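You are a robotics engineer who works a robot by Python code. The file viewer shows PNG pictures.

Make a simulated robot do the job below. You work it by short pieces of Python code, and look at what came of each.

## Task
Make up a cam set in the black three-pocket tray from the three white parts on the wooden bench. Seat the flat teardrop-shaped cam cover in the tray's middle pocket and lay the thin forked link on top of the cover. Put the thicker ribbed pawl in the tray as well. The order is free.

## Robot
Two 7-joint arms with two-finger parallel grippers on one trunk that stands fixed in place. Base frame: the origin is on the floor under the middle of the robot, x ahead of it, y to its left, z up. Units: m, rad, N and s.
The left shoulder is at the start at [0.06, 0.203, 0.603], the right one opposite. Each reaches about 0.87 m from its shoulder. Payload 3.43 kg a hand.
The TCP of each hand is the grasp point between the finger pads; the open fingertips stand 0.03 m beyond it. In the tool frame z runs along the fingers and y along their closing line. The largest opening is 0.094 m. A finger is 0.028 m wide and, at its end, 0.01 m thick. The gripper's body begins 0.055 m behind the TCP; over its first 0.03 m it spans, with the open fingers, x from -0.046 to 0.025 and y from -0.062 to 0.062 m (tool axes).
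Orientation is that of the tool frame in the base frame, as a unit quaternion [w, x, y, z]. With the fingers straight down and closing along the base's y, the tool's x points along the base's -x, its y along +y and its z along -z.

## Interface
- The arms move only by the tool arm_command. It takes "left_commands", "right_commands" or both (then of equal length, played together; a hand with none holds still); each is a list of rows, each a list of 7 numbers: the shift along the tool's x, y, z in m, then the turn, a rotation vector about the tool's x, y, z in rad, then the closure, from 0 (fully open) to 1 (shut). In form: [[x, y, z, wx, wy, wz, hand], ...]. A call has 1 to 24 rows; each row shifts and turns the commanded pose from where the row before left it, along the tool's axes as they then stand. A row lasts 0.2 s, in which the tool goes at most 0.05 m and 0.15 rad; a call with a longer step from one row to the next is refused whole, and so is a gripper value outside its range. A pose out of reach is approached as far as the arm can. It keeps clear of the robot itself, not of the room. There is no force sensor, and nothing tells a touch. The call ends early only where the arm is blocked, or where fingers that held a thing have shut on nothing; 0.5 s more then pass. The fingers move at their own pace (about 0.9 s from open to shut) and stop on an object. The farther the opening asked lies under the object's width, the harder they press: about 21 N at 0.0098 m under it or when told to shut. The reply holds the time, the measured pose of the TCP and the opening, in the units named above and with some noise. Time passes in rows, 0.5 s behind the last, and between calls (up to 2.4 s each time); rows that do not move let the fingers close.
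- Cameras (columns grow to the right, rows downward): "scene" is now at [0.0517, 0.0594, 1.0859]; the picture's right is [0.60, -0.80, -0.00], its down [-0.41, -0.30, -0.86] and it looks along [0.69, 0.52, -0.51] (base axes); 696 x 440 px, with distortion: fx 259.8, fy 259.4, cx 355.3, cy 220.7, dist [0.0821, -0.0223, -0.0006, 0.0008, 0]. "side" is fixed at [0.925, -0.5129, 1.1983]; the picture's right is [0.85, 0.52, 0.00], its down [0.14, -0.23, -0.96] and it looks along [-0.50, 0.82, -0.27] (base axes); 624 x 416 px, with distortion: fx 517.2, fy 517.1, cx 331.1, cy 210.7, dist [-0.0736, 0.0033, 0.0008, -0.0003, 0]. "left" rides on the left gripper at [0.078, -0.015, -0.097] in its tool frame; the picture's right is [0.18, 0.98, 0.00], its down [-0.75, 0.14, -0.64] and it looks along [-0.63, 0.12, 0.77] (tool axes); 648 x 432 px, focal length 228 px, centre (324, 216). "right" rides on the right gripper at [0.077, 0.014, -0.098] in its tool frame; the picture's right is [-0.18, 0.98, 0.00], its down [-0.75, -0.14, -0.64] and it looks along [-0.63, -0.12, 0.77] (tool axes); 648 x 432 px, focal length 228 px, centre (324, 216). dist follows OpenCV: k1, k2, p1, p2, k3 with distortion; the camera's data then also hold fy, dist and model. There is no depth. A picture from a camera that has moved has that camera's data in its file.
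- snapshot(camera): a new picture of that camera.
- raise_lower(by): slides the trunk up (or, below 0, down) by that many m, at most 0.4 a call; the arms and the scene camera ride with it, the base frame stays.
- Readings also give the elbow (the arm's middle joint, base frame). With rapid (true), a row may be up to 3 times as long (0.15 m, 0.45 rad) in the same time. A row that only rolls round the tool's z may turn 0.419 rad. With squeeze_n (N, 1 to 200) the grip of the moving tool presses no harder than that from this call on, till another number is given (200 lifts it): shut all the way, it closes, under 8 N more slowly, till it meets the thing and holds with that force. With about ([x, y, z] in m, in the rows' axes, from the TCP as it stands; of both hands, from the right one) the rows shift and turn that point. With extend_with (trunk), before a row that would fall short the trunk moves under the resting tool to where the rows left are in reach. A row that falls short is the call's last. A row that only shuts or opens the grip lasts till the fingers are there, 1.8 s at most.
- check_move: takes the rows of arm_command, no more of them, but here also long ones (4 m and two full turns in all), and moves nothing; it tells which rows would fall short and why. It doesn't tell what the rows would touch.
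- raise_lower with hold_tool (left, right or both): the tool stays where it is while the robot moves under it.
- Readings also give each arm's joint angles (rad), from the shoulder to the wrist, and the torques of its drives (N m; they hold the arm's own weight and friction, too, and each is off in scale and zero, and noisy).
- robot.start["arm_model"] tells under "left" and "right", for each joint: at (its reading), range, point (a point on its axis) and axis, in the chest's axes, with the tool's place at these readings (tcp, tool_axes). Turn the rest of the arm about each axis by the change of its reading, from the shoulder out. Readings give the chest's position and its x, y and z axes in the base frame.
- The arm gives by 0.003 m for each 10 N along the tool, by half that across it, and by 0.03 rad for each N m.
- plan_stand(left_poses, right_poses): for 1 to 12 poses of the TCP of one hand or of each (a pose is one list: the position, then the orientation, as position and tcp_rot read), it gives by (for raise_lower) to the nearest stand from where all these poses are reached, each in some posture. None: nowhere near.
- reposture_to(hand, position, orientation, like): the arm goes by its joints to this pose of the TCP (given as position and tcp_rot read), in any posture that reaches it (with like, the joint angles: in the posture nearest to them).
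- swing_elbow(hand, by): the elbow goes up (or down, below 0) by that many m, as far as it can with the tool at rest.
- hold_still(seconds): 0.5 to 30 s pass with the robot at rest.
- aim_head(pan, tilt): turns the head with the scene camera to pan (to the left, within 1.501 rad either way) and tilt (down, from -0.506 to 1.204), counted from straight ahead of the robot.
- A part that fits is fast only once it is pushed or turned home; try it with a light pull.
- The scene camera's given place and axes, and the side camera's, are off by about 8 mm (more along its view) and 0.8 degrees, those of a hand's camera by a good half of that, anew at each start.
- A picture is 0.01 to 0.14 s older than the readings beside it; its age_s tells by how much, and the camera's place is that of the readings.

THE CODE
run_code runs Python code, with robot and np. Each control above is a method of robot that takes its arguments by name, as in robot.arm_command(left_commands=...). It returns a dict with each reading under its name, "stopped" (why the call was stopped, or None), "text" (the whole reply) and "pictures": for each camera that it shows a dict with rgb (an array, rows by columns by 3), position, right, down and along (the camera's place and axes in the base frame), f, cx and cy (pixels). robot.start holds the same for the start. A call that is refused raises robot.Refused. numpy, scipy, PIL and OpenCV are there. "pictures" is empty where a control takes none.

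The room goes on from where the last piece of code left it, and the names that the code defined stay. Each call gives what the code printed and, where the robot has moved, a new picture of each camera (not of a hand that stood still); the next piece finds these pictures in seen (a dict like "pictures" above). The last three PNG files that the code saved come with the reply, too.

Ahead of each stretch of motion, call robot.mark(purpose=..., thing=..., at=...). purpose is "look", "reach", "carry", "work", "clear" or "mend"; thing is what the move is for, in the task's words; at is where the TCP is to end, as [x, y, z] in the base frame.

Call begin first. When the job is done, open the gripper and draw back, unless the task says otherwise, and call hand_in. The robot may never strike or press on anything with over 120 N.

Request:
begin()

```text
The code runs in /workdir/runs/start0.
time_s: 0.0
left_position: [0.4246, 0.2027, 0.8853]
left_tcp_rot: [-0.001, 0.0, 1.0, 0.0]
left_width: 0.0941
left_joint angles: [-0.494, 0.216, -0.086, 1.045, -0.333, 2.004, 0.288]
left_joint torques: [-3.81, -7.97, 2.73, -5.57, 0.02, 0.03, -0.03]
left_elbow: [0.1553, 0.2675, 0.9261]
right_position: [0.4242, -0.2027, 0.8567]
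right_tcp_rot: [-0.001, 0.001, 1.0, 0.0]
right_width: 0.0939
right_joint angles: [-0.382, 0.166, 0.035, 1.199, -0.344, 1.902, 0.325]
right_joint torques: [-3.6, -7.64, 2.25, -5.82, 0.05, -0.02, -0.09]
right_elbow: [0.1466, -0.281, 0.9287]
trunk travel left (down, up): [-0.158, 0.092]
chest position: [0.0011, -0.0002, 0.6018]
chest axes: [[1.0, 0.0, -0.002], [0.0, 1.0, 0.0], [0.002, 0.0, 1.0]]
head pan, tilt: [0.641, 0.531]
at 0 s; pictures: scene, right, left, side
```

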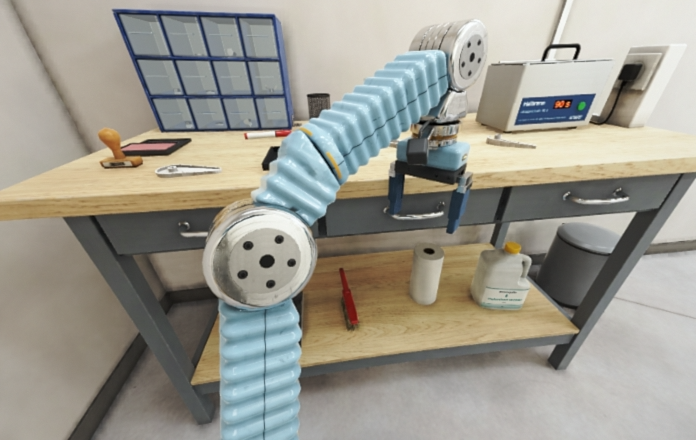

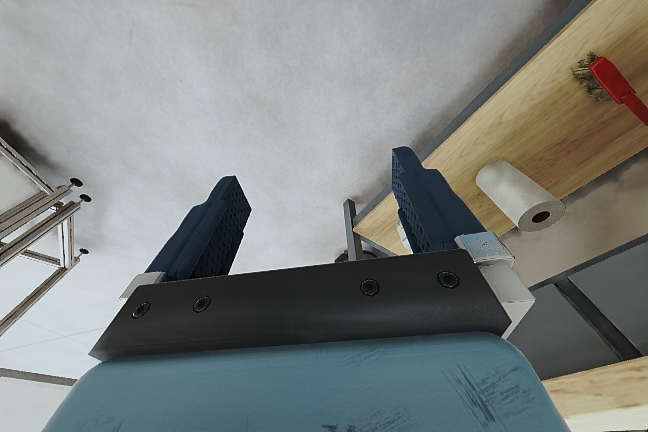

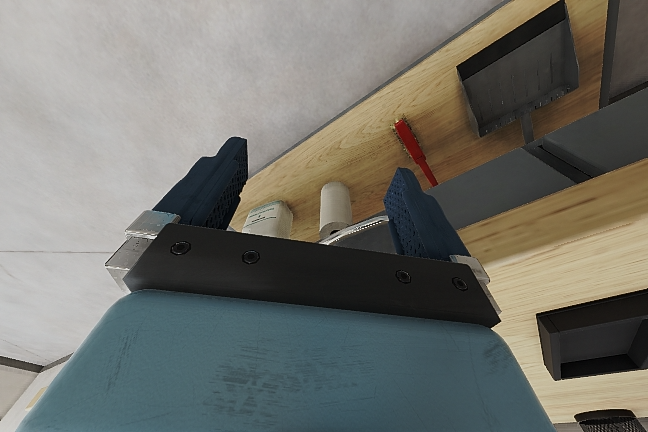

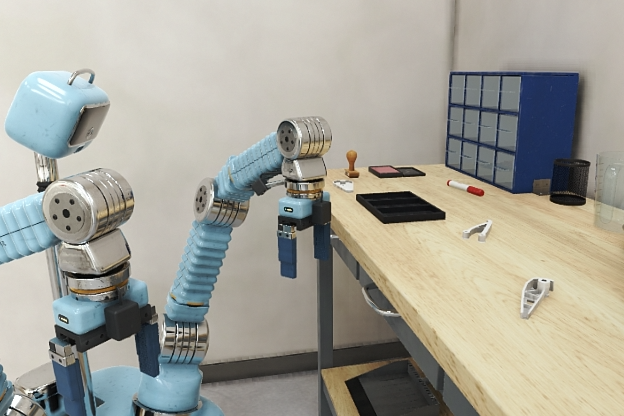

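```python
from PIL import Image
import cv2, json
s=robot.start
print(s.keys())
print(s['arm_model'])
for k,p in s['pictures'].items():
    print(k,{a:(b if a!='rgb' else b.shape) for a,b in p.items()})
def crop(p,box,sc,name):
    im=Image.fromarray(p['rgb'] if isinstance(p,dict) else p).crop(box)
    im=im.resize((im.width*sc,im.height*sc),Image.BICUBIC); im.save(name)
crop(s['pictures']['side'],(320,140,624,340),4,'a.png')
crop(s['pictures']['scene'],(80,80,340,220),5,'b.png')
crop(s['pictures']['scene'],(400,80,660,220),5,'c.png')
```

```text
dict_keys(['stopped', 'text', 'time_s', 'left_position', 'left_tcp_rot', 'left_width', 'left_joint angles', 'left_joint torques', 'left_elbow', 'right_position', 'right_tcp_rot', 'right_width', 'right_joint angles', 'right_joint torques', 'right_elbow', 'trunk travel left (down, up)', 'chest position', 'chest axes', 'head pan, tilt', 'pictures', 'arm_model'])
{'left': {'at': [-0.4948, 0.21572, -0.08517, 1.0451, -0.33336, 2.00329, 0.28833], 'range': [[-2.25147, 2.25147], [-1.46608, 2.05949], [-2.56563, 2.56563], [0.03491, 2.56563], [-2.86234, 2.86234], [-2.00713, 2.00713], [-3.00197, 3.00197]], 'point': [[0.0591, 0.1473, -0.1509], [0.0588, 0.2028, 0.0012], [0.078, 0.2275, 0.0993], [0.1556, 0.2691, 0.3258], [0.2332, 0.2585, 0.3998], [0.4205, 0.203, 0.4905], [0.4207, 0.203, 0.4205]], 'axis': [[-0.0018, 0.3429, 0.9394], [0.4754, 0.8267, -0.3009], [-0.1865, -0.2395, -0.9528], [0.4005, 0.867, -0.2963], [-0.8696, 0.2577, -0.4212], [0.2839, 0.9588, 0.0005], [-0.0024, 0.0002, 1.0]], 'slides': [False, False, False, False, False, False, False], 'tcp': [0.421, 0.2029, 0.2855], 'tool_axes': [[-1.0, -0.0005, -0.0024], [-0.0005, 1.0, -0.0002], [0.0024, -0.0002, -1.0]]}, 'right': {'at': [-0.3824, 0.16616, 0.03526, 1.19974, -0.34453, 1.90293, 0.32498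], 'range': [[-2.25147, 2.25147], [-1.46608, 2.05949], [-2.56563, 2.56563], [0.03491, 2.56563], [-2.86234, 2.86234], [-2.00713, 2.00713], [-3.00197, 3.00197]], 'point': [[0.0591, -0.1473, -0.1509], [0.0588, -0.2028, 0.0012], [0.0744, -0.2317, 0.0988], [0.1437, -0.2832, 0.3259], [0.2277, -0.2679, 0.3917], [0.4205, -0.2028, 0.4625], [0.4207, -0.2028, 0.3925]], 'axis': [[0.0018, 0.3429, -0.9394], [-0.3738, 0.8715, 0.3174], [0.1515, -0.2802, 0.9479], [-0.4058, 0.8568, 0.3182], [0.8949, 0.3018, 0.3288], [-0.3192, 0.9477, -0.0009], [0.0029, 0.0001, -1.0]], 'slides': [False, False, False, False, False, False, False], 'tcp': [0.4211, -0.2028, 0.2575], 'tool_axes': [[-1.0, 0.0, -0.0029], [0.0, 1.0, 0.0001], [0.0029, 0.0001, -1.0]]}}
scene {'position': array([0.0517, 0.0594, 1.0859]), 'right': array([ 0.598 , -0.8015, -0.0012]), 'down': array([-0.4078, -0.303 , -0.8613]), 'along': array([ 0.69  ,  0.5156, -0.508 ]), 'f': 259.8, 'cx': 355.3, 'cy': 220.7, 'fy': 259.4, 'dist': array([ 0.0821, -0.0223, -0.0006,  0.0008,  0.    ]), 'model': 'radial', 'age_s': 0.051, 'rgb': (440, 696, 3)}
right {'position': array([ 0.3476, -0.1907,  0.9553]), 'right': array([1.840e-01, 9.829e-01, 6.000e-04]), 'down': array([ 0.7543, -0.1416,  0.641 ]), 'along': array([ 0.6302, -0.1175, -0.7674]), 'f': 227.6, 'cx': 324.0, 'cy': 216.0, 'age_s': 0.022, 'rgb': (432, 648, 3)}
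left {'position': array([0.3469, 0.1884, 0.9815]), 'right': array([-1.848e-01,  9.828e-01, -5.000e-04]), 'down': array([0.754 , 0.1421, 0.6413]), 'along': array([ 0.6303,  0.1182, -0.7673]), 'f': 227.6, 'cx': 324.0, 'cy': 216.0, 'age_s': 0.038, 'rgb': (432, 648, 3)}
side {'position': array([ 0.925 , -0.5129,  1.1983]), 'right': array([0.8525, 0.5228, 0.    ]), 'down': array([ 0.1409, -0.2298, -0.963 ]), 'along': array([-0.5034,  0.8209, -0.2695]), 'f': 517.2, 'cx': 331.1, 'cy': 210.7, 'fy': 517.1, 'dist': array([-0.0736,  0.0033,  0.0008, -0.0003,  0.    ]), 'model': 'radial', 'age_s': 0.045, 'rgb': (416, 624, 3)}
at 0 s; pictures: a.png, b.png, c.png
```

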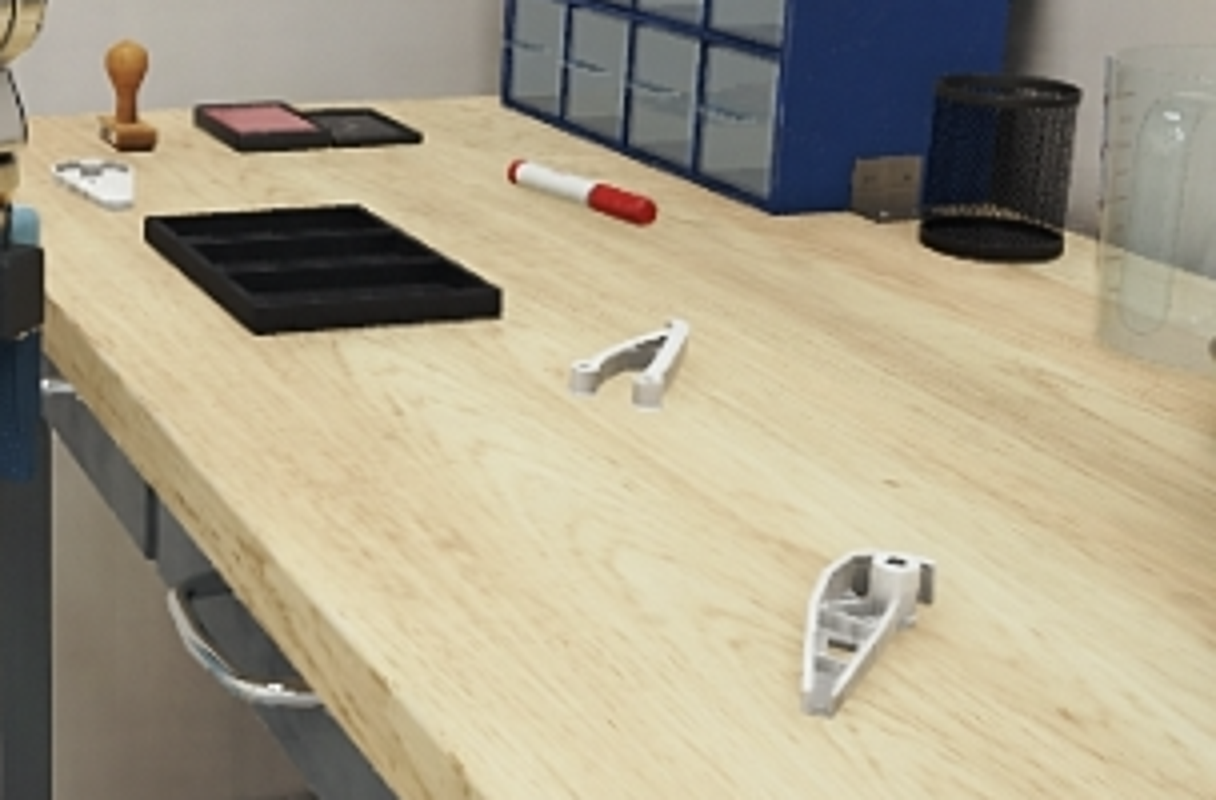

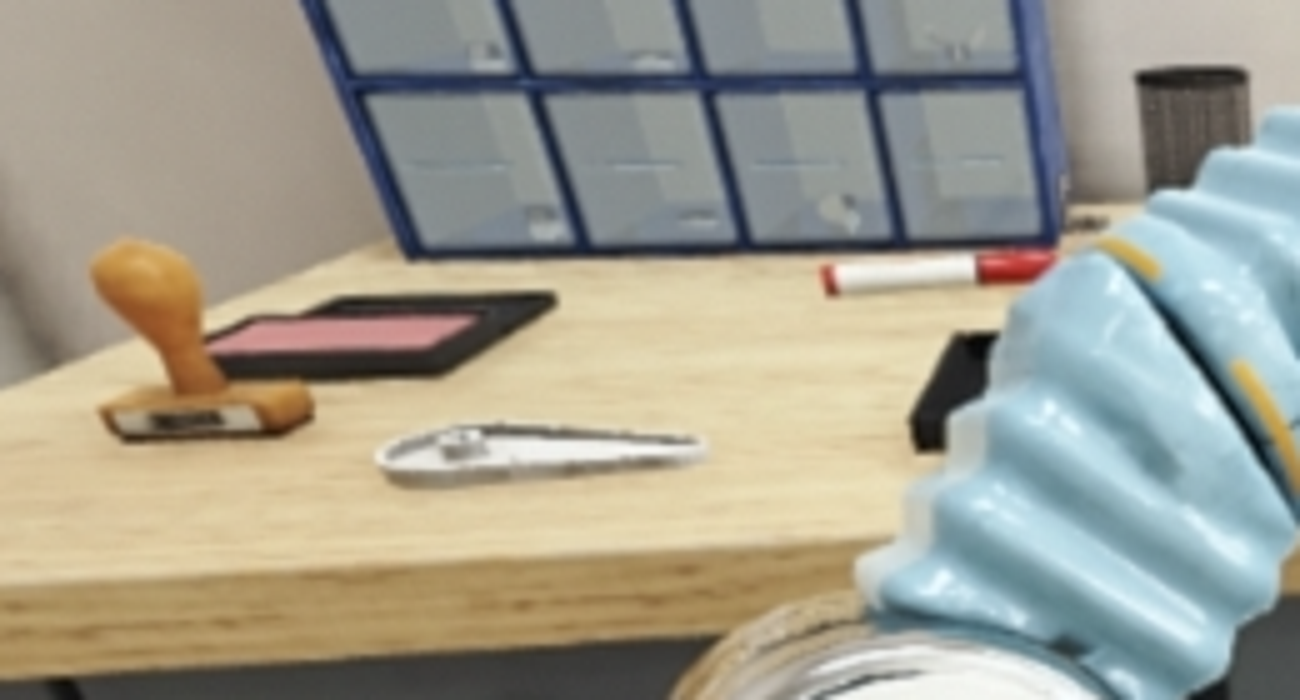

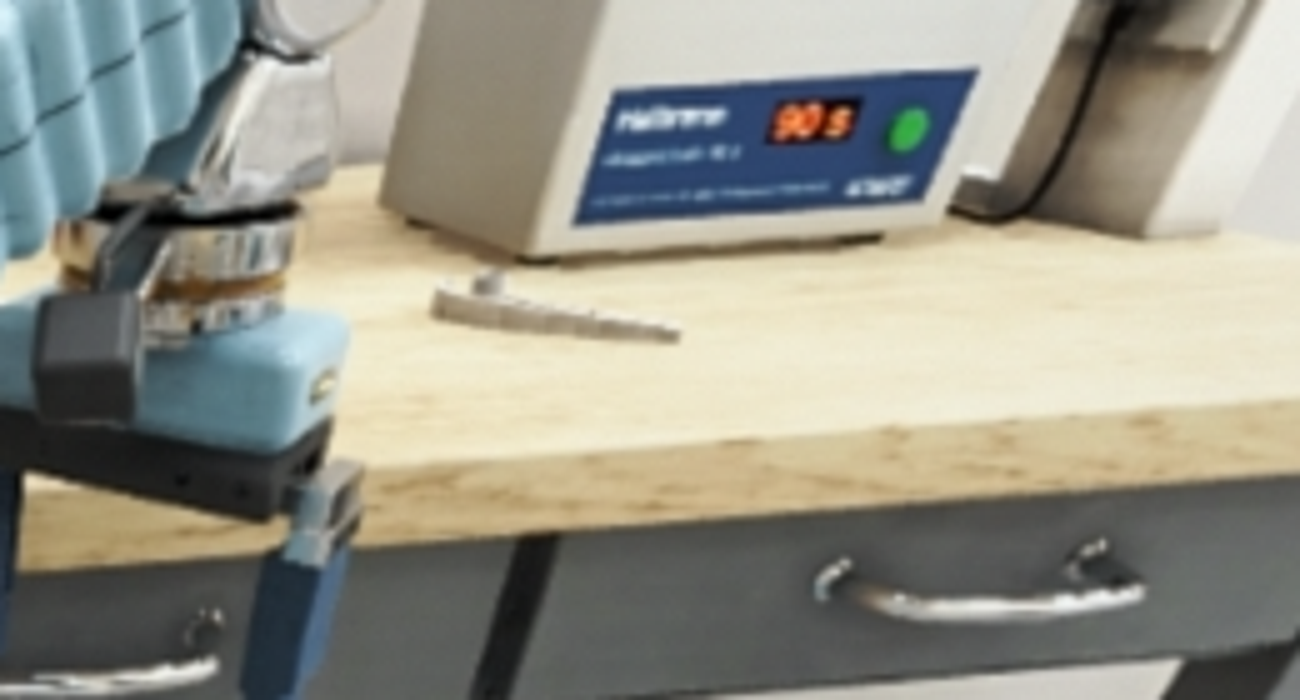

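```python
from scipy.spatial.transform import Rotation as R
def ray(p,uv):
    K=np.array([[p['f'],0,p['cx']],[0,p.get('fy',p['f']),p['cy']],[0,0,1]])
    d=np.array(p.get('dist',np.zeros(5)),float)
    x=cv2.undistortPointsIter(np.array([[uv]],float),K,d,None,None,(cv2.TERM_CRITERIA_COUNT|cv2.TERM_CRITERIA_EPS,100,1e-9))[0,0]
    v=x[0]*np.array(p['right'])+x[1]*np.array(p['down'])+np.array(p['along'])
    return np.array(p['position'],float),v/np.linalg.norm(v)
def proj(p,X):
    K=np.array([[p['f'],0,p['cx']],[0,p.get('fy',p['f']),p['cy']],[0,0,1]])
    d=np.array(p.get('dist',np.zeros(5)),float)
    X=np.atleast_2d(np.array(X,float))-p['position']
    Xc=np.stack([X@p['right'],X@p['down'],X@p['along']],1)
    return cv2.projectPoints(Xc,np.zeros(3),np.zeros(3),K,d)[0][:,0]
def tri(*obs):
    A=np.zeros((3,3));b=np.zeros(3);rs=[ray(p,uv) for p,uv in obs]
    for o,v in rs:
        M=np.eye(3)-np.outer(v,v);A+=M;b+=M@o
    X=np.linalg.solve(A,b)
    return X,[np.linalg.norm(np.cross(X-o,v)) for o,v in rs]
def onz(p,uv,z):
    o,v=ray(p,uv);return o+v*(z-o[2])/v[2]
np.set_printoptions(precision=4,suppress=True)
P0=s['pictures'];sc=P0['scene'];sd=P0['side']
for n,a,b in [('stamp',(107,128),(351.7,150)),('covertip',(221,170),(350,190.7)),('pawltip',(536,147.4),(525,316)),('boss',(498,134.4),(544.2,280)),('marker',(245,136),(448,183)),('tray',(263,164),(356.2,194.2)),('cab',(162,131.6),(445.5,166))]:
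    print(n,*tri((sc,a),(sd,b)))
```

```text
stamp [0.2044 0.7756 0.9686] [np.float64(0.0021255420289724644), np.float64(0.0021255420289722194)]
covertip [0.3043 0.5909 0.8981] [np.float64(0.0017001650631137642), np.float64(0.001700165063113882)]
pawltip [0.831  0.0984 0.906 ] [np.float64(0.0018824276922612885), np.float64(0.0018824276922614195)]
boss [0.8368 0.1864 0.9241] [np.float64(0.0032255452534882953), np.float64(0.0032255452534882194)]
marker [0.4917 0.7872 0.9042] [np.float64(0.0030690777305180197), np.float64(0.0030690777305182083)]
tray [0.3585 0.5246 0.9102] [np.float64(0.0019790358174990048), np.float64(0.001979035817499195)]
cab [0.3875 1.0644 0.8945] [np.float64(0.002428542358402443), np.float64(0.0024285423584025135)]
at 0 s; pictures: none, as the robot has not moved
```

```python
from PIL import ImageDraw
def ortho(p,z,x0,x1,y0,y1,res,name=None,grid=0.05):
    # picture: up = +x, left = +y
    xs=np.arange(x1,x0,-res); ys=np.arange(y1,y0,-res)
    XX,YY=np.meshgrid(xs,ys,indexing='ij')
    pts=np.stack([XX.ravel(),YY.ravel(),np.full(XX.size,z)],1)
    X=pts-p['position']
    xc=X@p['right'];yc=X@p['down'];zc=X@p['along']
    a=xc/zc;b=yc/zc
    d=np.array(p.get('dist',np.zeros(5)));r2=a*a+b*b
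    k=1+d[0]*r2+d[1]*r2**2+d[4]*r2**3
    a2=a*k+2*d[2]*a*b+d[3]*(r2+2*a*a); b2=b*k+d[2]*(r2+2*b*b)+2*d[3]*a*b
    u=(p['f']*a2+p['cx']);v=(p.get('fy',p['f'])*b2+p['cy'])
    bad=(zc<0.01)|(r2>4); u[bad]=-10
    im=cv2.remap(p['rgb'],u.reshape(XX.shape).astype('f4'),v.reshape(XX.shape).astype('f4'),cv2.INTER_CUBIC)
    im=Image.fromarray(im);dr=ImageDraw.Draw(im,'RGBA')
    if grid:
        for x in np.arange(np.ceil(x0/grid)*grid,x1,grid):
            r=(x1-x)/res; dr.line([(0,r),(im.width,r)],fill=(0,120,255,70)); dr.text((2,r),'%.2f'%x,fill=(255,0,0,255))
        for y in np.arange(np.ceil(y0/grid)*grid,y1,grid):
            c=(y1-y)/res; dr.line([(c,0),(c,im.height)],fill=(0,120,255,70)); dr.text((c,2),'%.2f'%y,fill=(255,0,0,255))
    if name: im.save(name)
    return im
ortho(sd,0.90,0.1,1.0,-0.1,1.0,0.001,'a.png',0.1)
ortho(sc,0.90,0.1,1.0,-0.1,1.0,0.001,'b.png',0.1)
ortho(P0['left'],0.90,0.1,1.0,-0.1,1.0,0.001,'c.png',0.1)
for n,uv in [('t1',(145,217)),('t2',(360,205)),('t3',(500,288)),('t4',(257,304))]:
    print(n,onz(sd,(320+uv[0]/4,140+uv[1]/4),0.912))
for n,uv in [('lk1',(583,392)),('lk2',(648,407)),('lk3',(680,345))]:
    print(n,onz(sd,(320+uv[0]/4,140+uv[1]/4),0.897))
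```

```text
t1 [0.3659 0.5103 0.912 ]
t2 [0.4604 0.6037 0.912 ]
t3 [0.5937 0.4726 0.912 ]
t4 [0.5005 0.3811 0.912 ]
lk1 [0.6686 0.3759 0.897 ]
lk2 [0.7002 0.3705 0.897 ]
lk3 [0.6876 0.4717 0.897 ]
at 0 s; pictures: a.png, b.png, c.png
```

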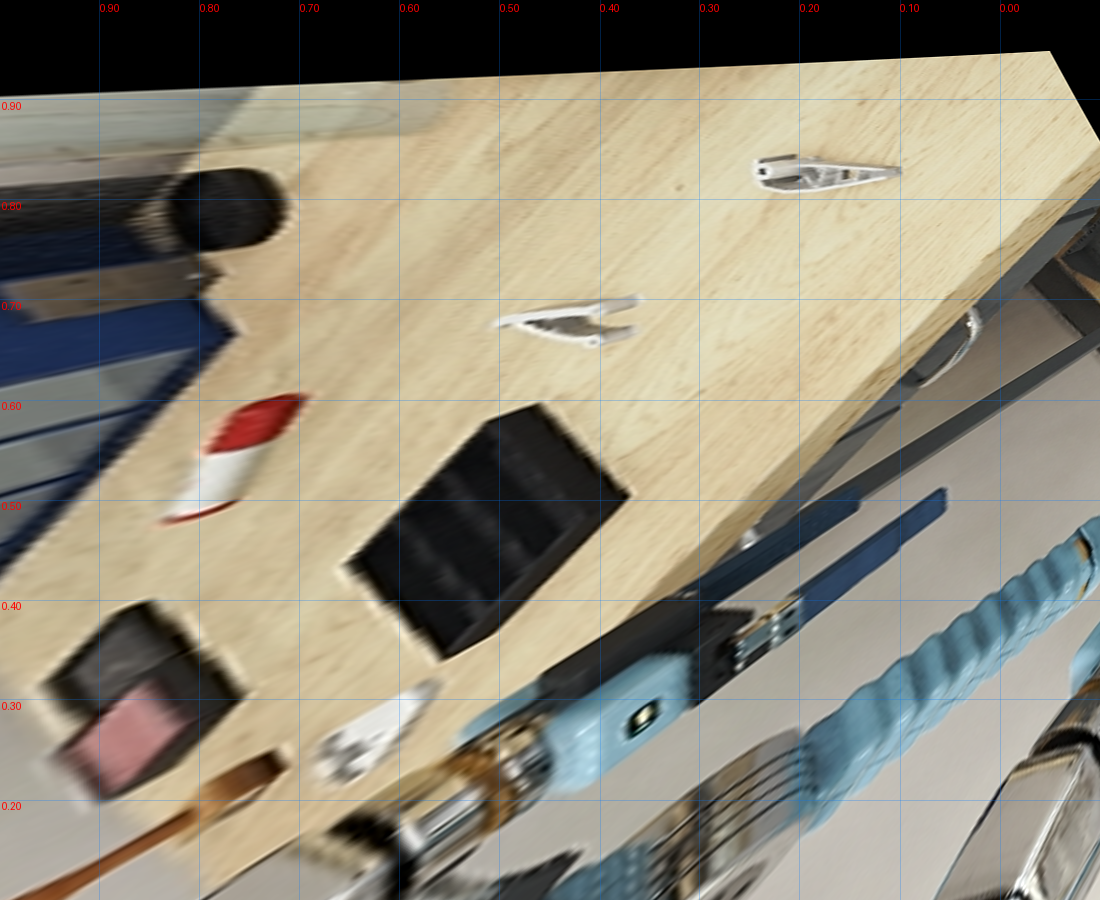

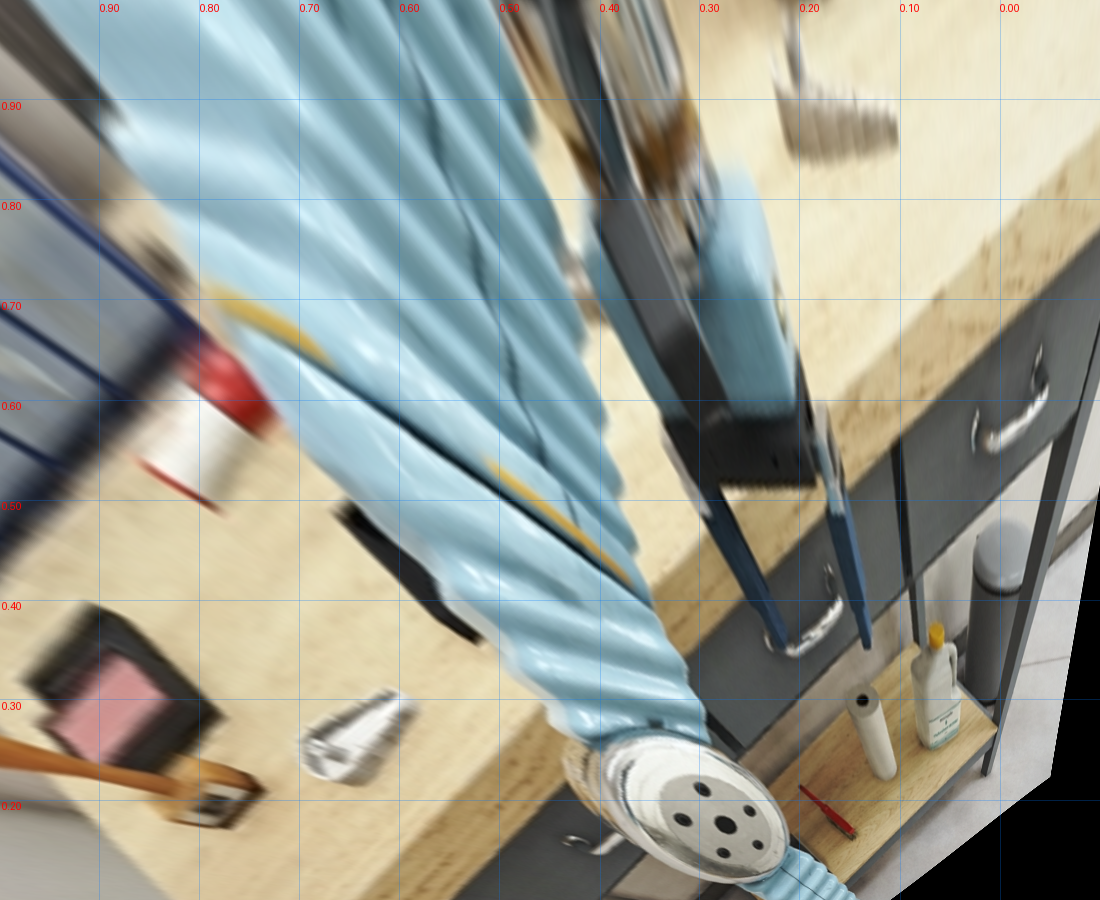

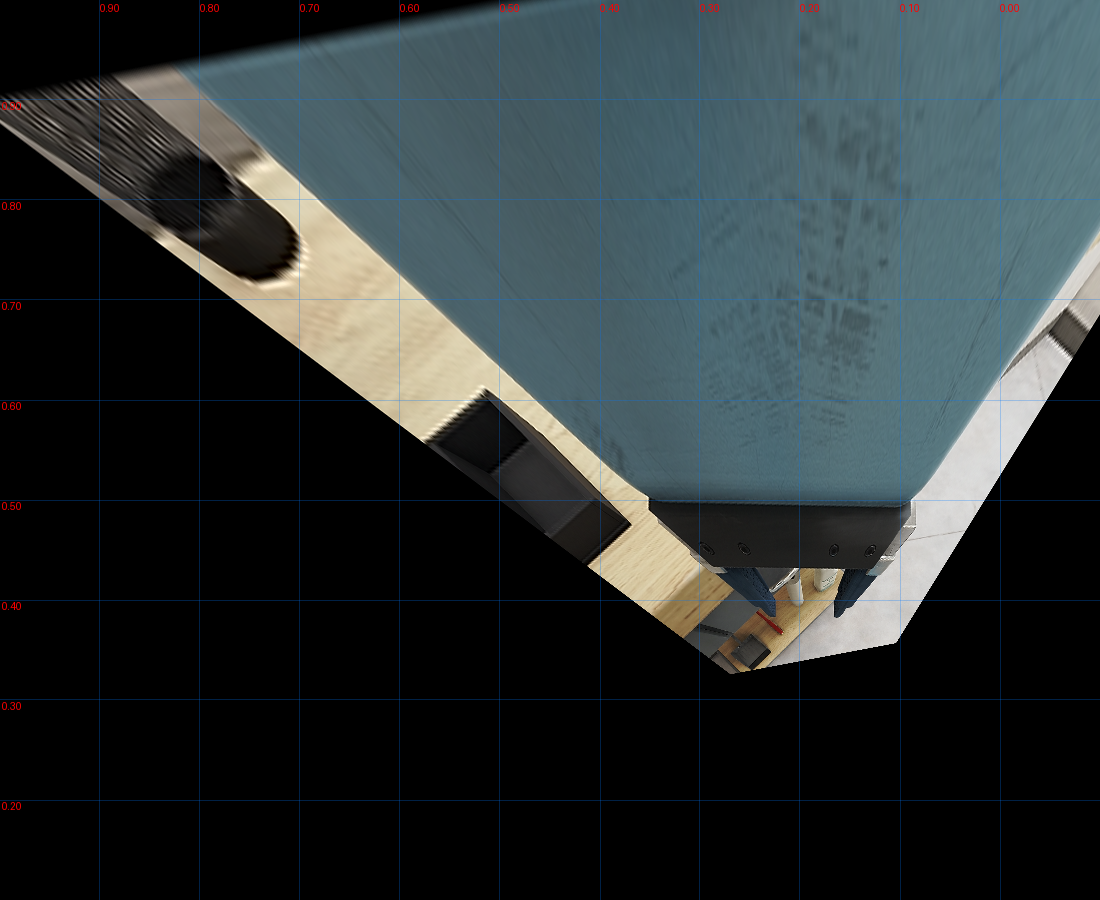

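```python
def Rtool(yaw,tilt=0,roll=0):
    # yaw: direction (deg) of -tool x on the bench (the way the fingers lean); tilt: lean of the fingers that way; roll: lean about that direction
    R0=np.array([[-1,0,0],[0,1,0],[0,0,-1.]])
    return R.from_euler('z',yaw,degrees=True).as_matrix()@R.from_euler('x',roll,degrees=True).as_matrix()@R.from_euler('y',-tilt,degrees=True).as_matrix()@R0
def quat(M):
    q=R.from_matrix(M).as_quat();return [float(q[3]),float(q[0]),float(q[1]),float(q[2])]
def mat(q): return R.from_quat([q[1],q[2],q[3],q[0]]).as_matrix()
print(Rtool(0,30))
def ps(p,M):
    r=robot.plan_stand(left_poses=[list(map(float,p))+quat(M)]); return r['text']
print('cover',ps([0.265,0.635,0.927],Rtool(128)))
print('tray',ps([0.48,0.49,0.93],Rtool(45)))
print('tray10',ps([0.48,0.49,0.93],Rtool(45,10)))
print('link',ps([0.685,0.42,0.927],Rtool(90)))
for t in (30,40,50): print('link',t,ps([0.67,0.415,0.925],Rtool(20,t)))
for t in (50,60,70): print('pawl',t,ps([0.81,0.15,0.925],Rtool(0,t)))
```

```text
[[-0.866  0.     0.5  ]
 [ 0.     1.     0.   ]
 [-0.5    0.    -0.866]]
cover by: None
tray by: None
tray10 by: None
link by: None
link 30 by: None
link 40 by: None
link 50 by: None
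pawl 50 by: None
pawl 60 by: None
pawl 70 by: None
at 0 s; pictures: scene, side
```

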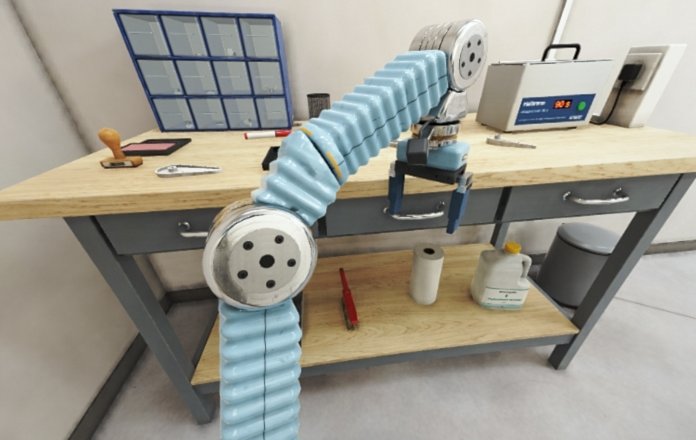

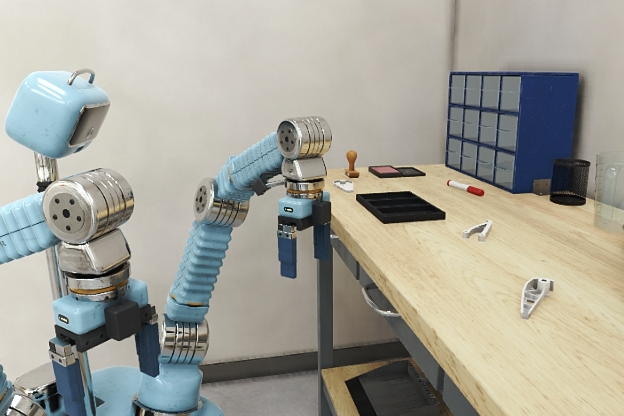

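```python
AM=s['arm_model']
def fk(q,arm='left',full=False):
    m=AM[arm];T=np.eye(4);pts=[]
    for i in range(7):
        a=np.array(m['axis'][i]);a=a/np.linalg.norm(a);p=np.array(m['point'][i])
        pts.append(T[:3,:3]@p+T[:3,3])
        Ri=R.from_rotvec(a*(q[i]-m['at'][i])).as_matrix()
        Ti=np.eye(4);Ti[:3,:3]=Ri;Ti[:3,3]=p-Ri@p
        T=T@Ti
    tcp=T[:3,:3]@np.array(m['tcp'])+T[:3,3];M=T[:3,:3]@np.array(m['tool_axes']).T
    return (tcp,M,np.array(pts)) if full else (tcp,M)
q0=np.array(AM['left']['at'])
for e in (0.035,0.1,0.2,0.3,0.4,0.6,1.045):
    q=q0.copy();q[3]=e;t,M,p=fk(q,full=True);print(e,np.linalg.norm(p[5]-p[1]))
def rows_between(p0,M0,p1,M1,g,n=1):
    rows=[];rv=R.from_matrix(M0.T@M1).as_rotvec()
    for i in range(n):
        Mi=M0@R.from_rotvec(rv*i/n).as_matrix()
        rows.append([float(v) for v in list(Mi.T@(np.array(p1)-np.array(p0))/n)+list(rv/n)+[g]])
    return rows
pc=np.array(s['left_position']);Mc=mat(s['left_tcp_rot'])
for n,p,M in [('cover',[0.265,0.635,0.927],Rtool(128)),('tray10',[0.48,0.49,0.93],Rtool(45,10)),('tray30',[0.48,0.49,0.93],Rtool(45,30)),('link',[0.67,0.415,0.925],Rtool(20,50)),('pawl',[0.81,0.15,0.925],Rtool(0,70))]:
    r=robot.check_move(left_commands=rows_between(pc,Mc,p,M,0));print(n,r['text'])
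print(ps([0.4246, 0.2027, 0.8853],Rtool(0)),ps([0.4246, 0.2027, 0.96],Rtool(0)),ps([0.48,0.49,0.93],Rtool(45,30)),ps([0.48,0.49,0.93],Rtool(45,20)))
```

```text
0.035 0.6611528285735597
0.1 0.662800996212409
0.2 0.6639715096654542
0.3 0.663485045991484
0.4 0.6613428268419156
0.6 0.6521167874075212
1.045 0.6084879448240166
cover left hand would fall short: row 1 (row 1: joint 6 at its end (1 is at the shoulder); short by 0.237 m and 1.152 rad; no clear posture reaches the last pose from here; with extend_with the robot looks for a place from which the rows are in reach)
tray10 left hand would fall short: row 1 (row 1: joint 6 at its end (1 is at the shoulder); short by 0.161 m and 0.436 rad; no clear posture reaches the last pose from here; it does with the tool turned by [0.367, -0.367, 0.0] rad about the base axes; with extend_with the robot looks for a place from which the rows are in reach)
tray30 every row is in reach
link every row is in reach
pawl left hand would fall short: row 1 (row 1: the arm is stretched; short by 0.064 m and 0.209 rad; the last pose is in reach with the trunk moved by 0.05 m; with extend_with the robot looks for a place from which the rows are in reach)
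by: 0.0 by: None by: None by: None
at 0 s; pictures: scene, side
```

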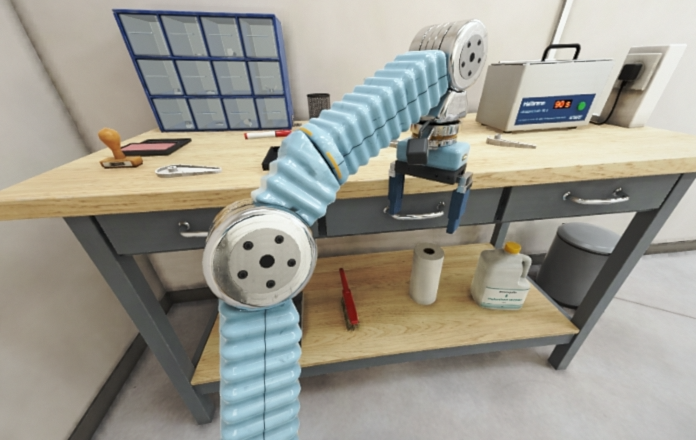

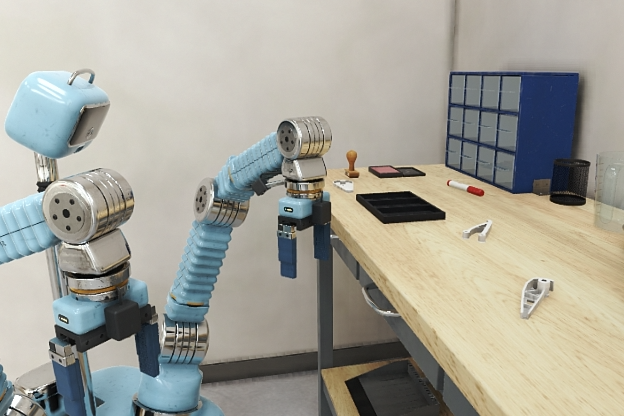

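```python
crop(sd,(20,220,200,416),5,'a.png')
crop(sd,(180,100,360,300),5,'b.png')
crop(sc,(340,10,520,250),4,'c.png')
```

```text
at 0 s; pictures: a.png, b.png, c.png
```

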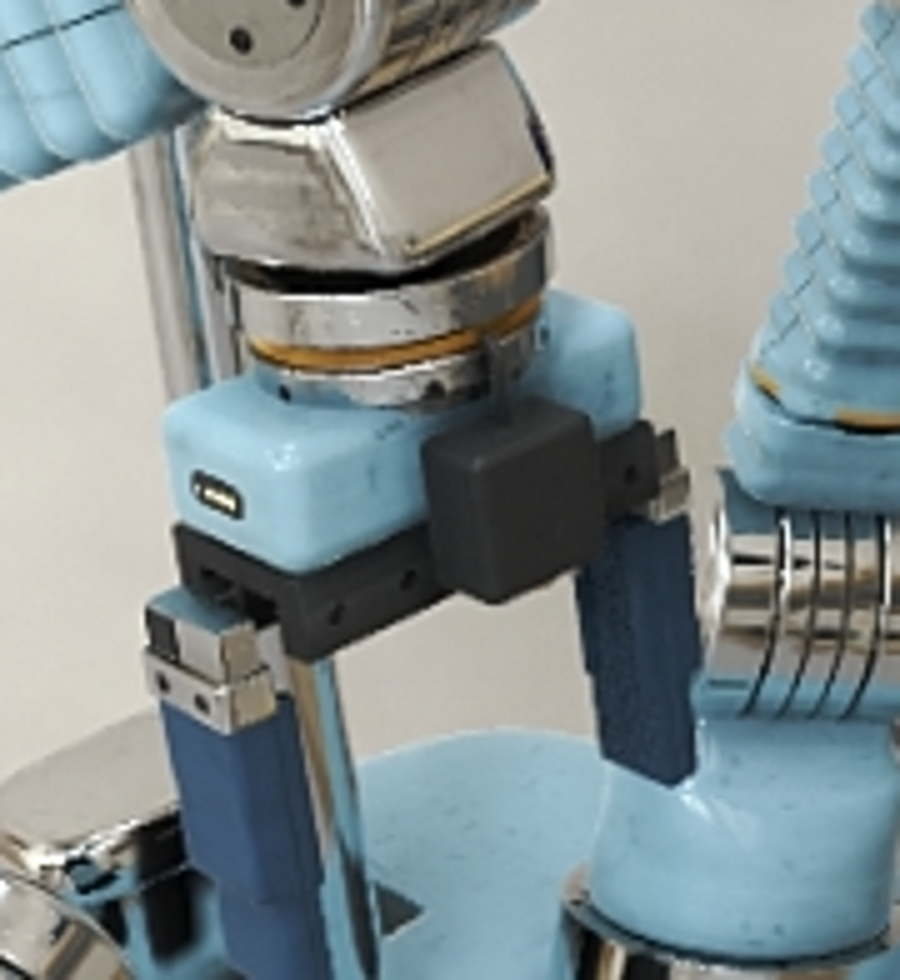

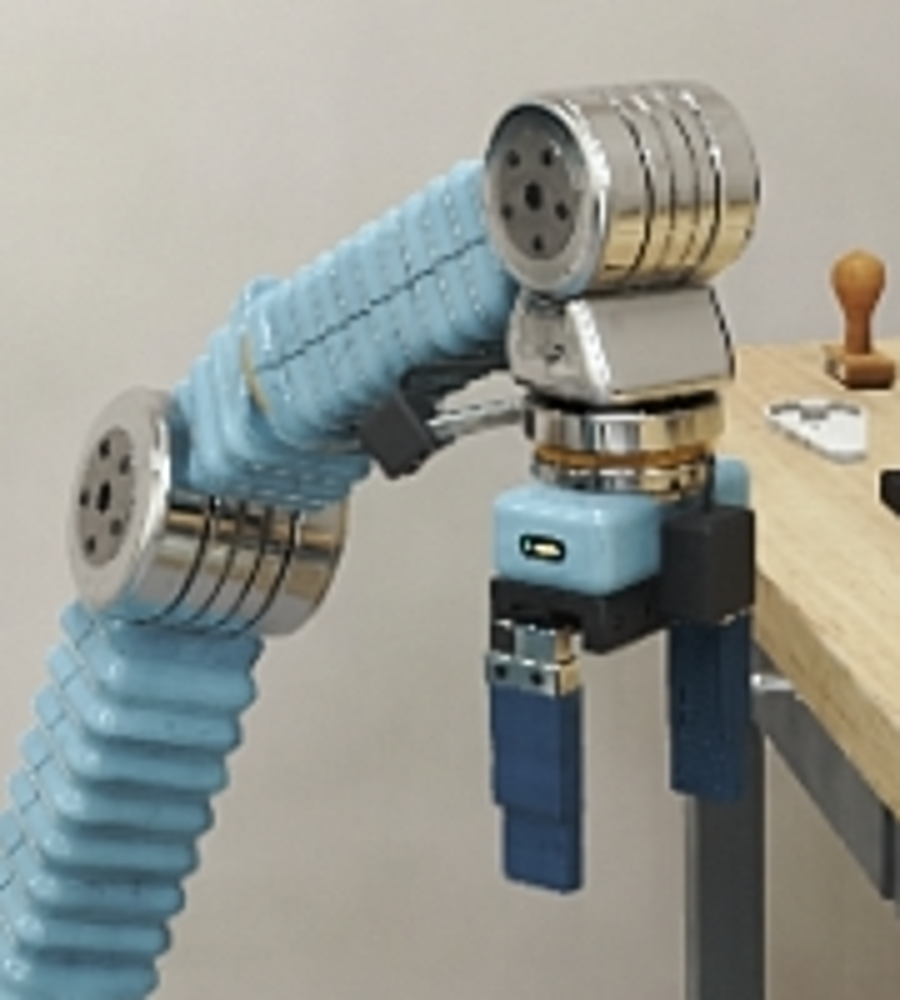

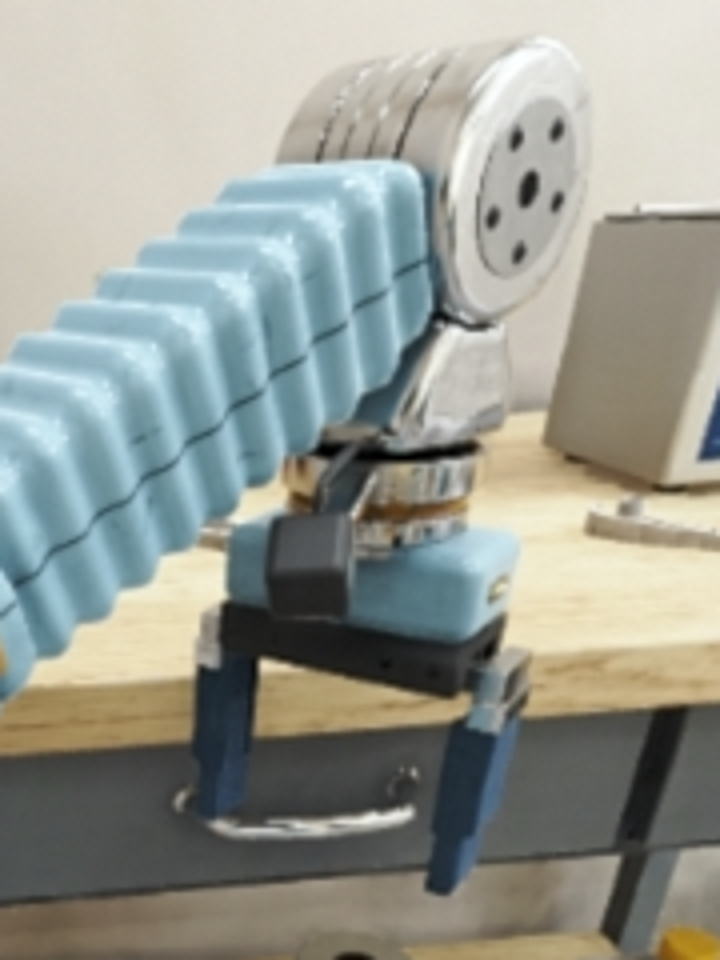

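```python
LOG=[]
robot.mark(purpose="reach",thing="cam cover",at=[0.265,0.635,0.93])
r=robot.raise_lower(by=0.092)
print(r['text'])
```

```text
time_s: 1.7
left_position: [0.4246, 0.2029, 0.9769]
left_tcp_rot: [-0.002, 0.0, 1.0, 0.0]
left_width: 0.0941
left_joint angles: [-0.492, 0.215, -0.082, 1.049, -0.333, 2.002, 0.29]
left_joint torques: [-4.3, -8.25, 3.04, -5.82, -0.01, 0.11, 0.0]
left_elbow: [0.154, 0.2702, 1.0184]
right_position: [0.4239, -0.2033, 0.9486]
right_tcp_rot: [-0.001, 0.001, 1.0, 0.0]
right_width: 0.0939
right_joint angles: [-0.38, 0.166, 0.037, 1.203, -0.344, 1.902, 0.326]
right_joint torques: [-3.19, -8.37, 1.59, -5.52, 0.0, -0.04, -0.09]
right_elbow: [0.1463, -0.2818, 1.0209]
trunk travel left (down, up): [-0.25, 0.0]
chest position: [0.0003, -0.0006, 0.6949]
chest axes: [[1.0, 0.0, -0.002], [0.0, 1.0, 0.0], [0.002, 0.0, 1.0]]
head pan, tilt: [0.641, 0.531]
at 2 s; pictures: scene, right, left, side
```

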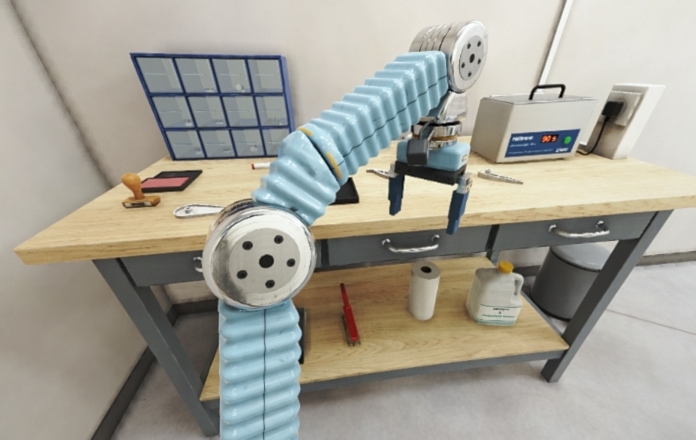

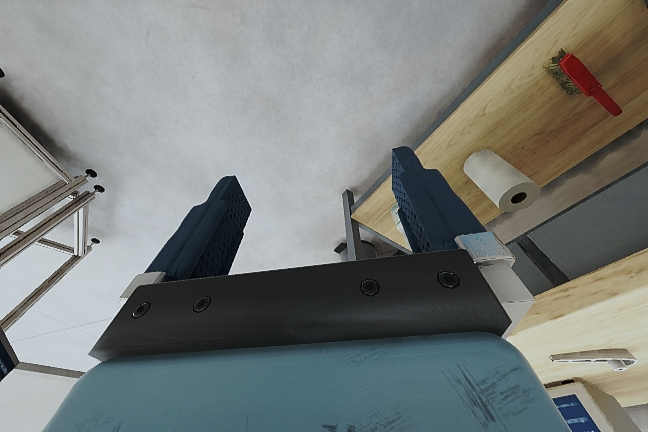

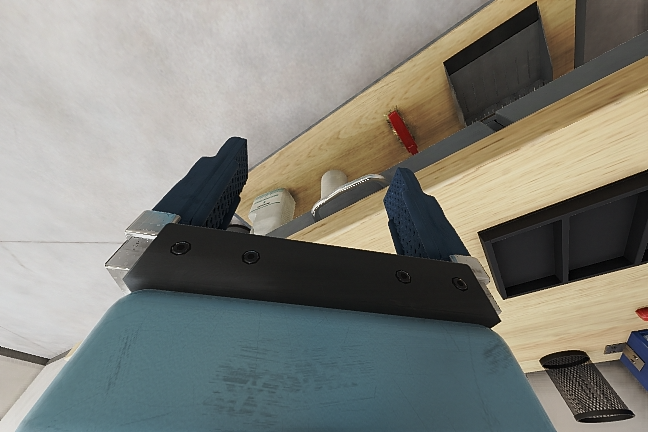

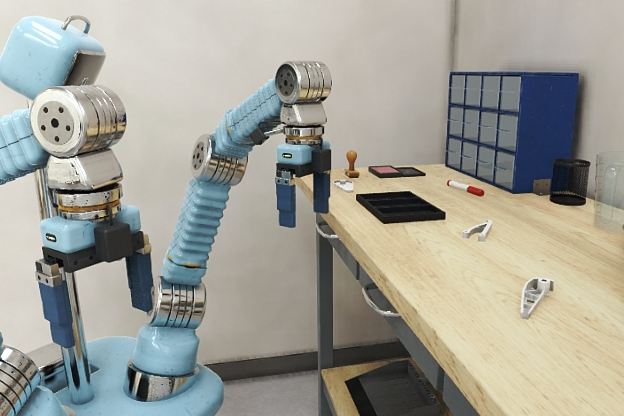

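```python
P1=dict(seen); r1=r
LOG.append((s,P0));LOG.append((r1,P1))
crop(P1['left'],(460,150,648,320),6,'a.png')
crop(P1['right'],(535,325,648,395),10,'b.png')
crop(P1['scene'],(330,150,540,220),6,'c.png')
```

```text
at 2 s; pictures: a.png, b.png, c.png
```

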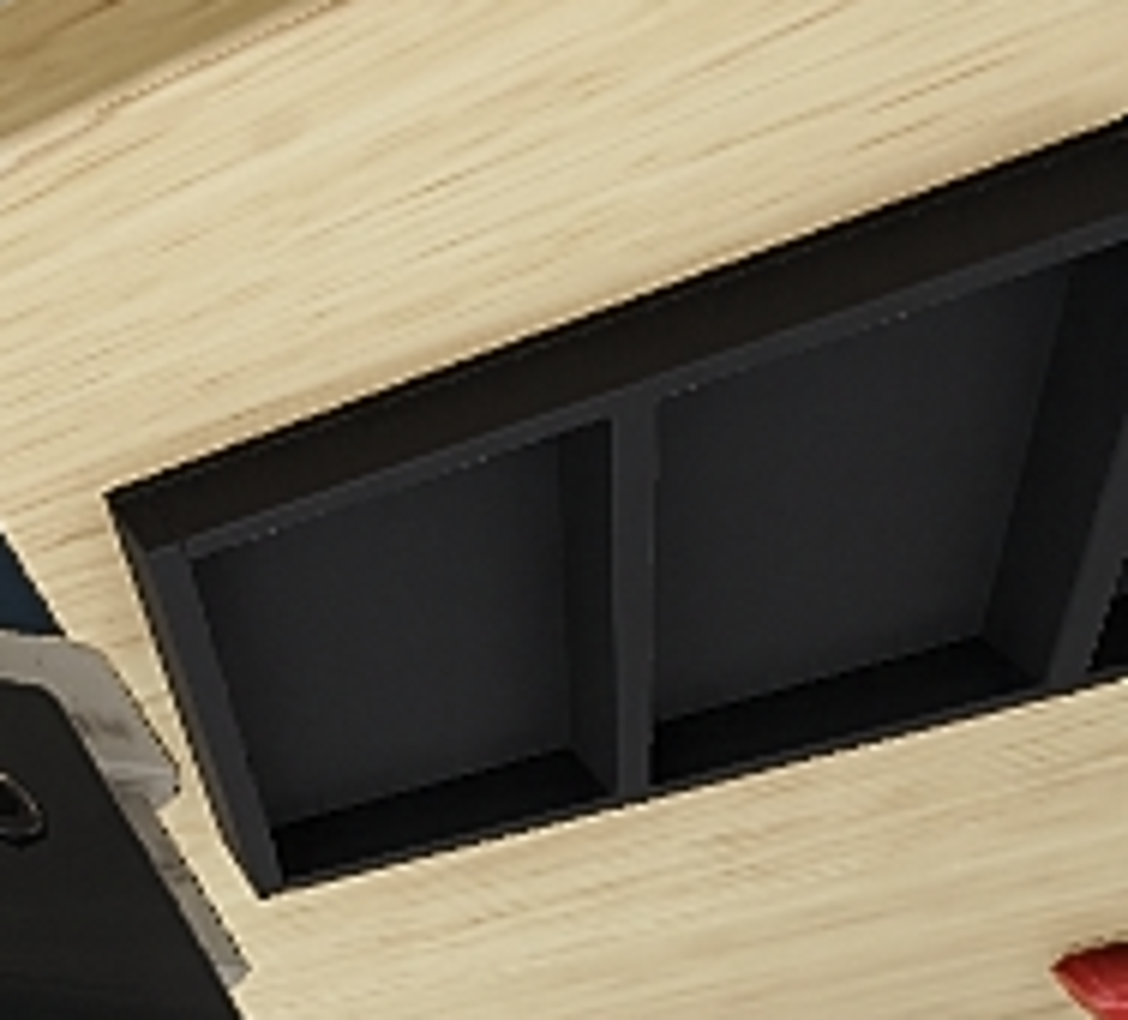

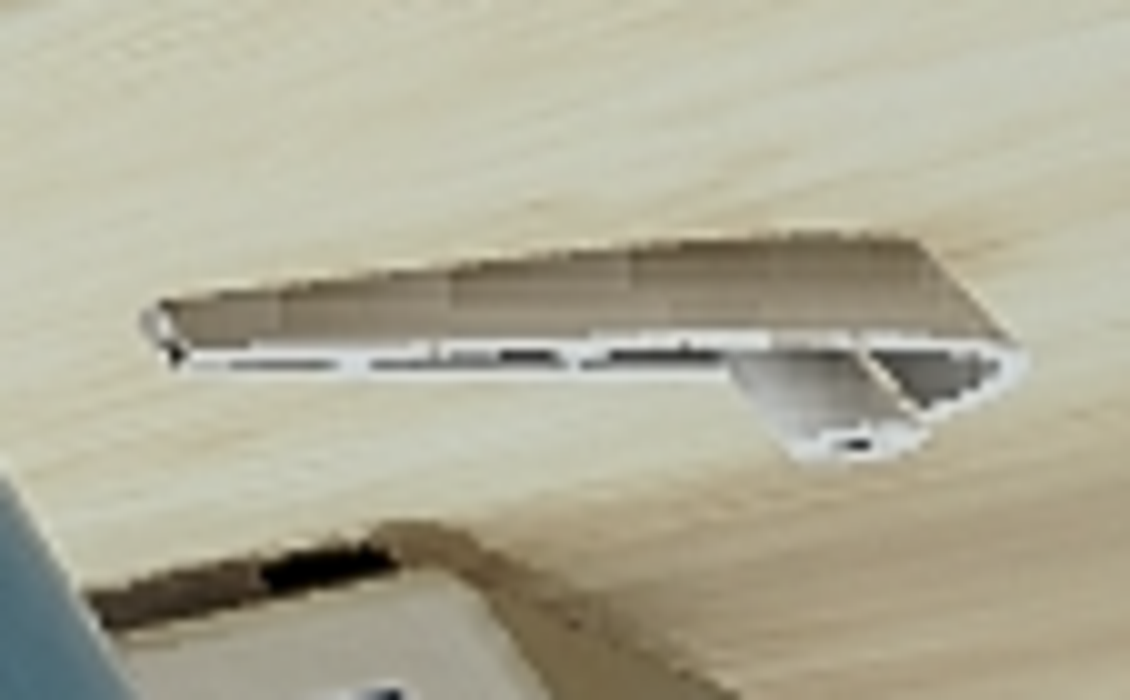

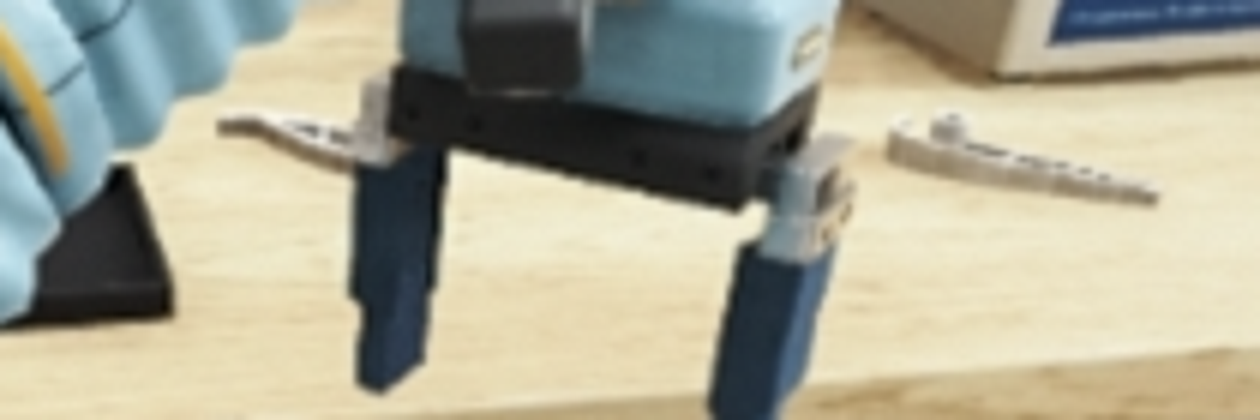

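```python
L0=P0['left'];L1=P1['left'];S1=P1['scene'];R1=P1['right']
l=lambda u,v:(460+u/6-.5,150+v/6-.5)
c1=lambda u,v:(330+u/6-.5,150+v/6-.5)
d0=lambda u,v:(320+u/4-.5,140+v/4-.5)
rr=lambda u,v:(535+u/10-.5,325+v/10-.5)
def T(n,*o):
    X,e=tri(*o);print(n,X,np.array(e))
T('tray near right bottom',(L1,l(104,495)),(S1,c1(174,316)),(sd,d0(257,335)))
T('tray near right top',(L1,l(146,553)),(S1,c1(172,286)),(sd,d0(257,304)))
T('tray far right top',(L1,l(262,898)),(S1,c1(133,165)),(sd,d0(501,288)))
T('LL bottom',(L1,l(104,495)),(L0,(535.5,313.5)))
T('LL top',(L1,l(262,898)),(L0,(555,380.5)))
T('boss',(R1,rr(858,443)),(S1,c1(947,117)),(sd,d0(897,560)))
T('pawl tip',(R1,rr(170,350)),(S1,c1(1160,190)),(sd,d0(820,690)))
T('link apex',(S1,c1(222,118)),(sd,d0(676,322)))
crop(L1,(140,120,280,240),8,'a.png')
crop(L1,(360,150,500,270),8,'b.png')
crop(P1['side'],(450,205,510,250),16,'c.png')
```

```text
tray near right bottom [0.4949 0.386  0.8966] [0.0084 0.0078 0.0029]
tray near right top [0.4942 0.3861 0.9114] [0.0078 0.0066 0.0025]
tray far right top [0.5893 0.4794 0.9116] [0.0071 0.0066 0.0016]
LL bottom [0.4884 0.387  0.892 ] [0.0005 0.0005]
LL top [0.5838 0.4815 0.9084] [0.0006 0.0006]
boss [0.8364 0.1877 0.9249] [0.0015 0.0026 0.0039]
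pawl tip [0.8301 0.0992 0.9109] [0.0007 0.0028 0.0021]
link apex [0.6808 0.4861 0.9081] [0.0031 0.0031]
at 2 s; pictures: a.png, b.png, c.png
```

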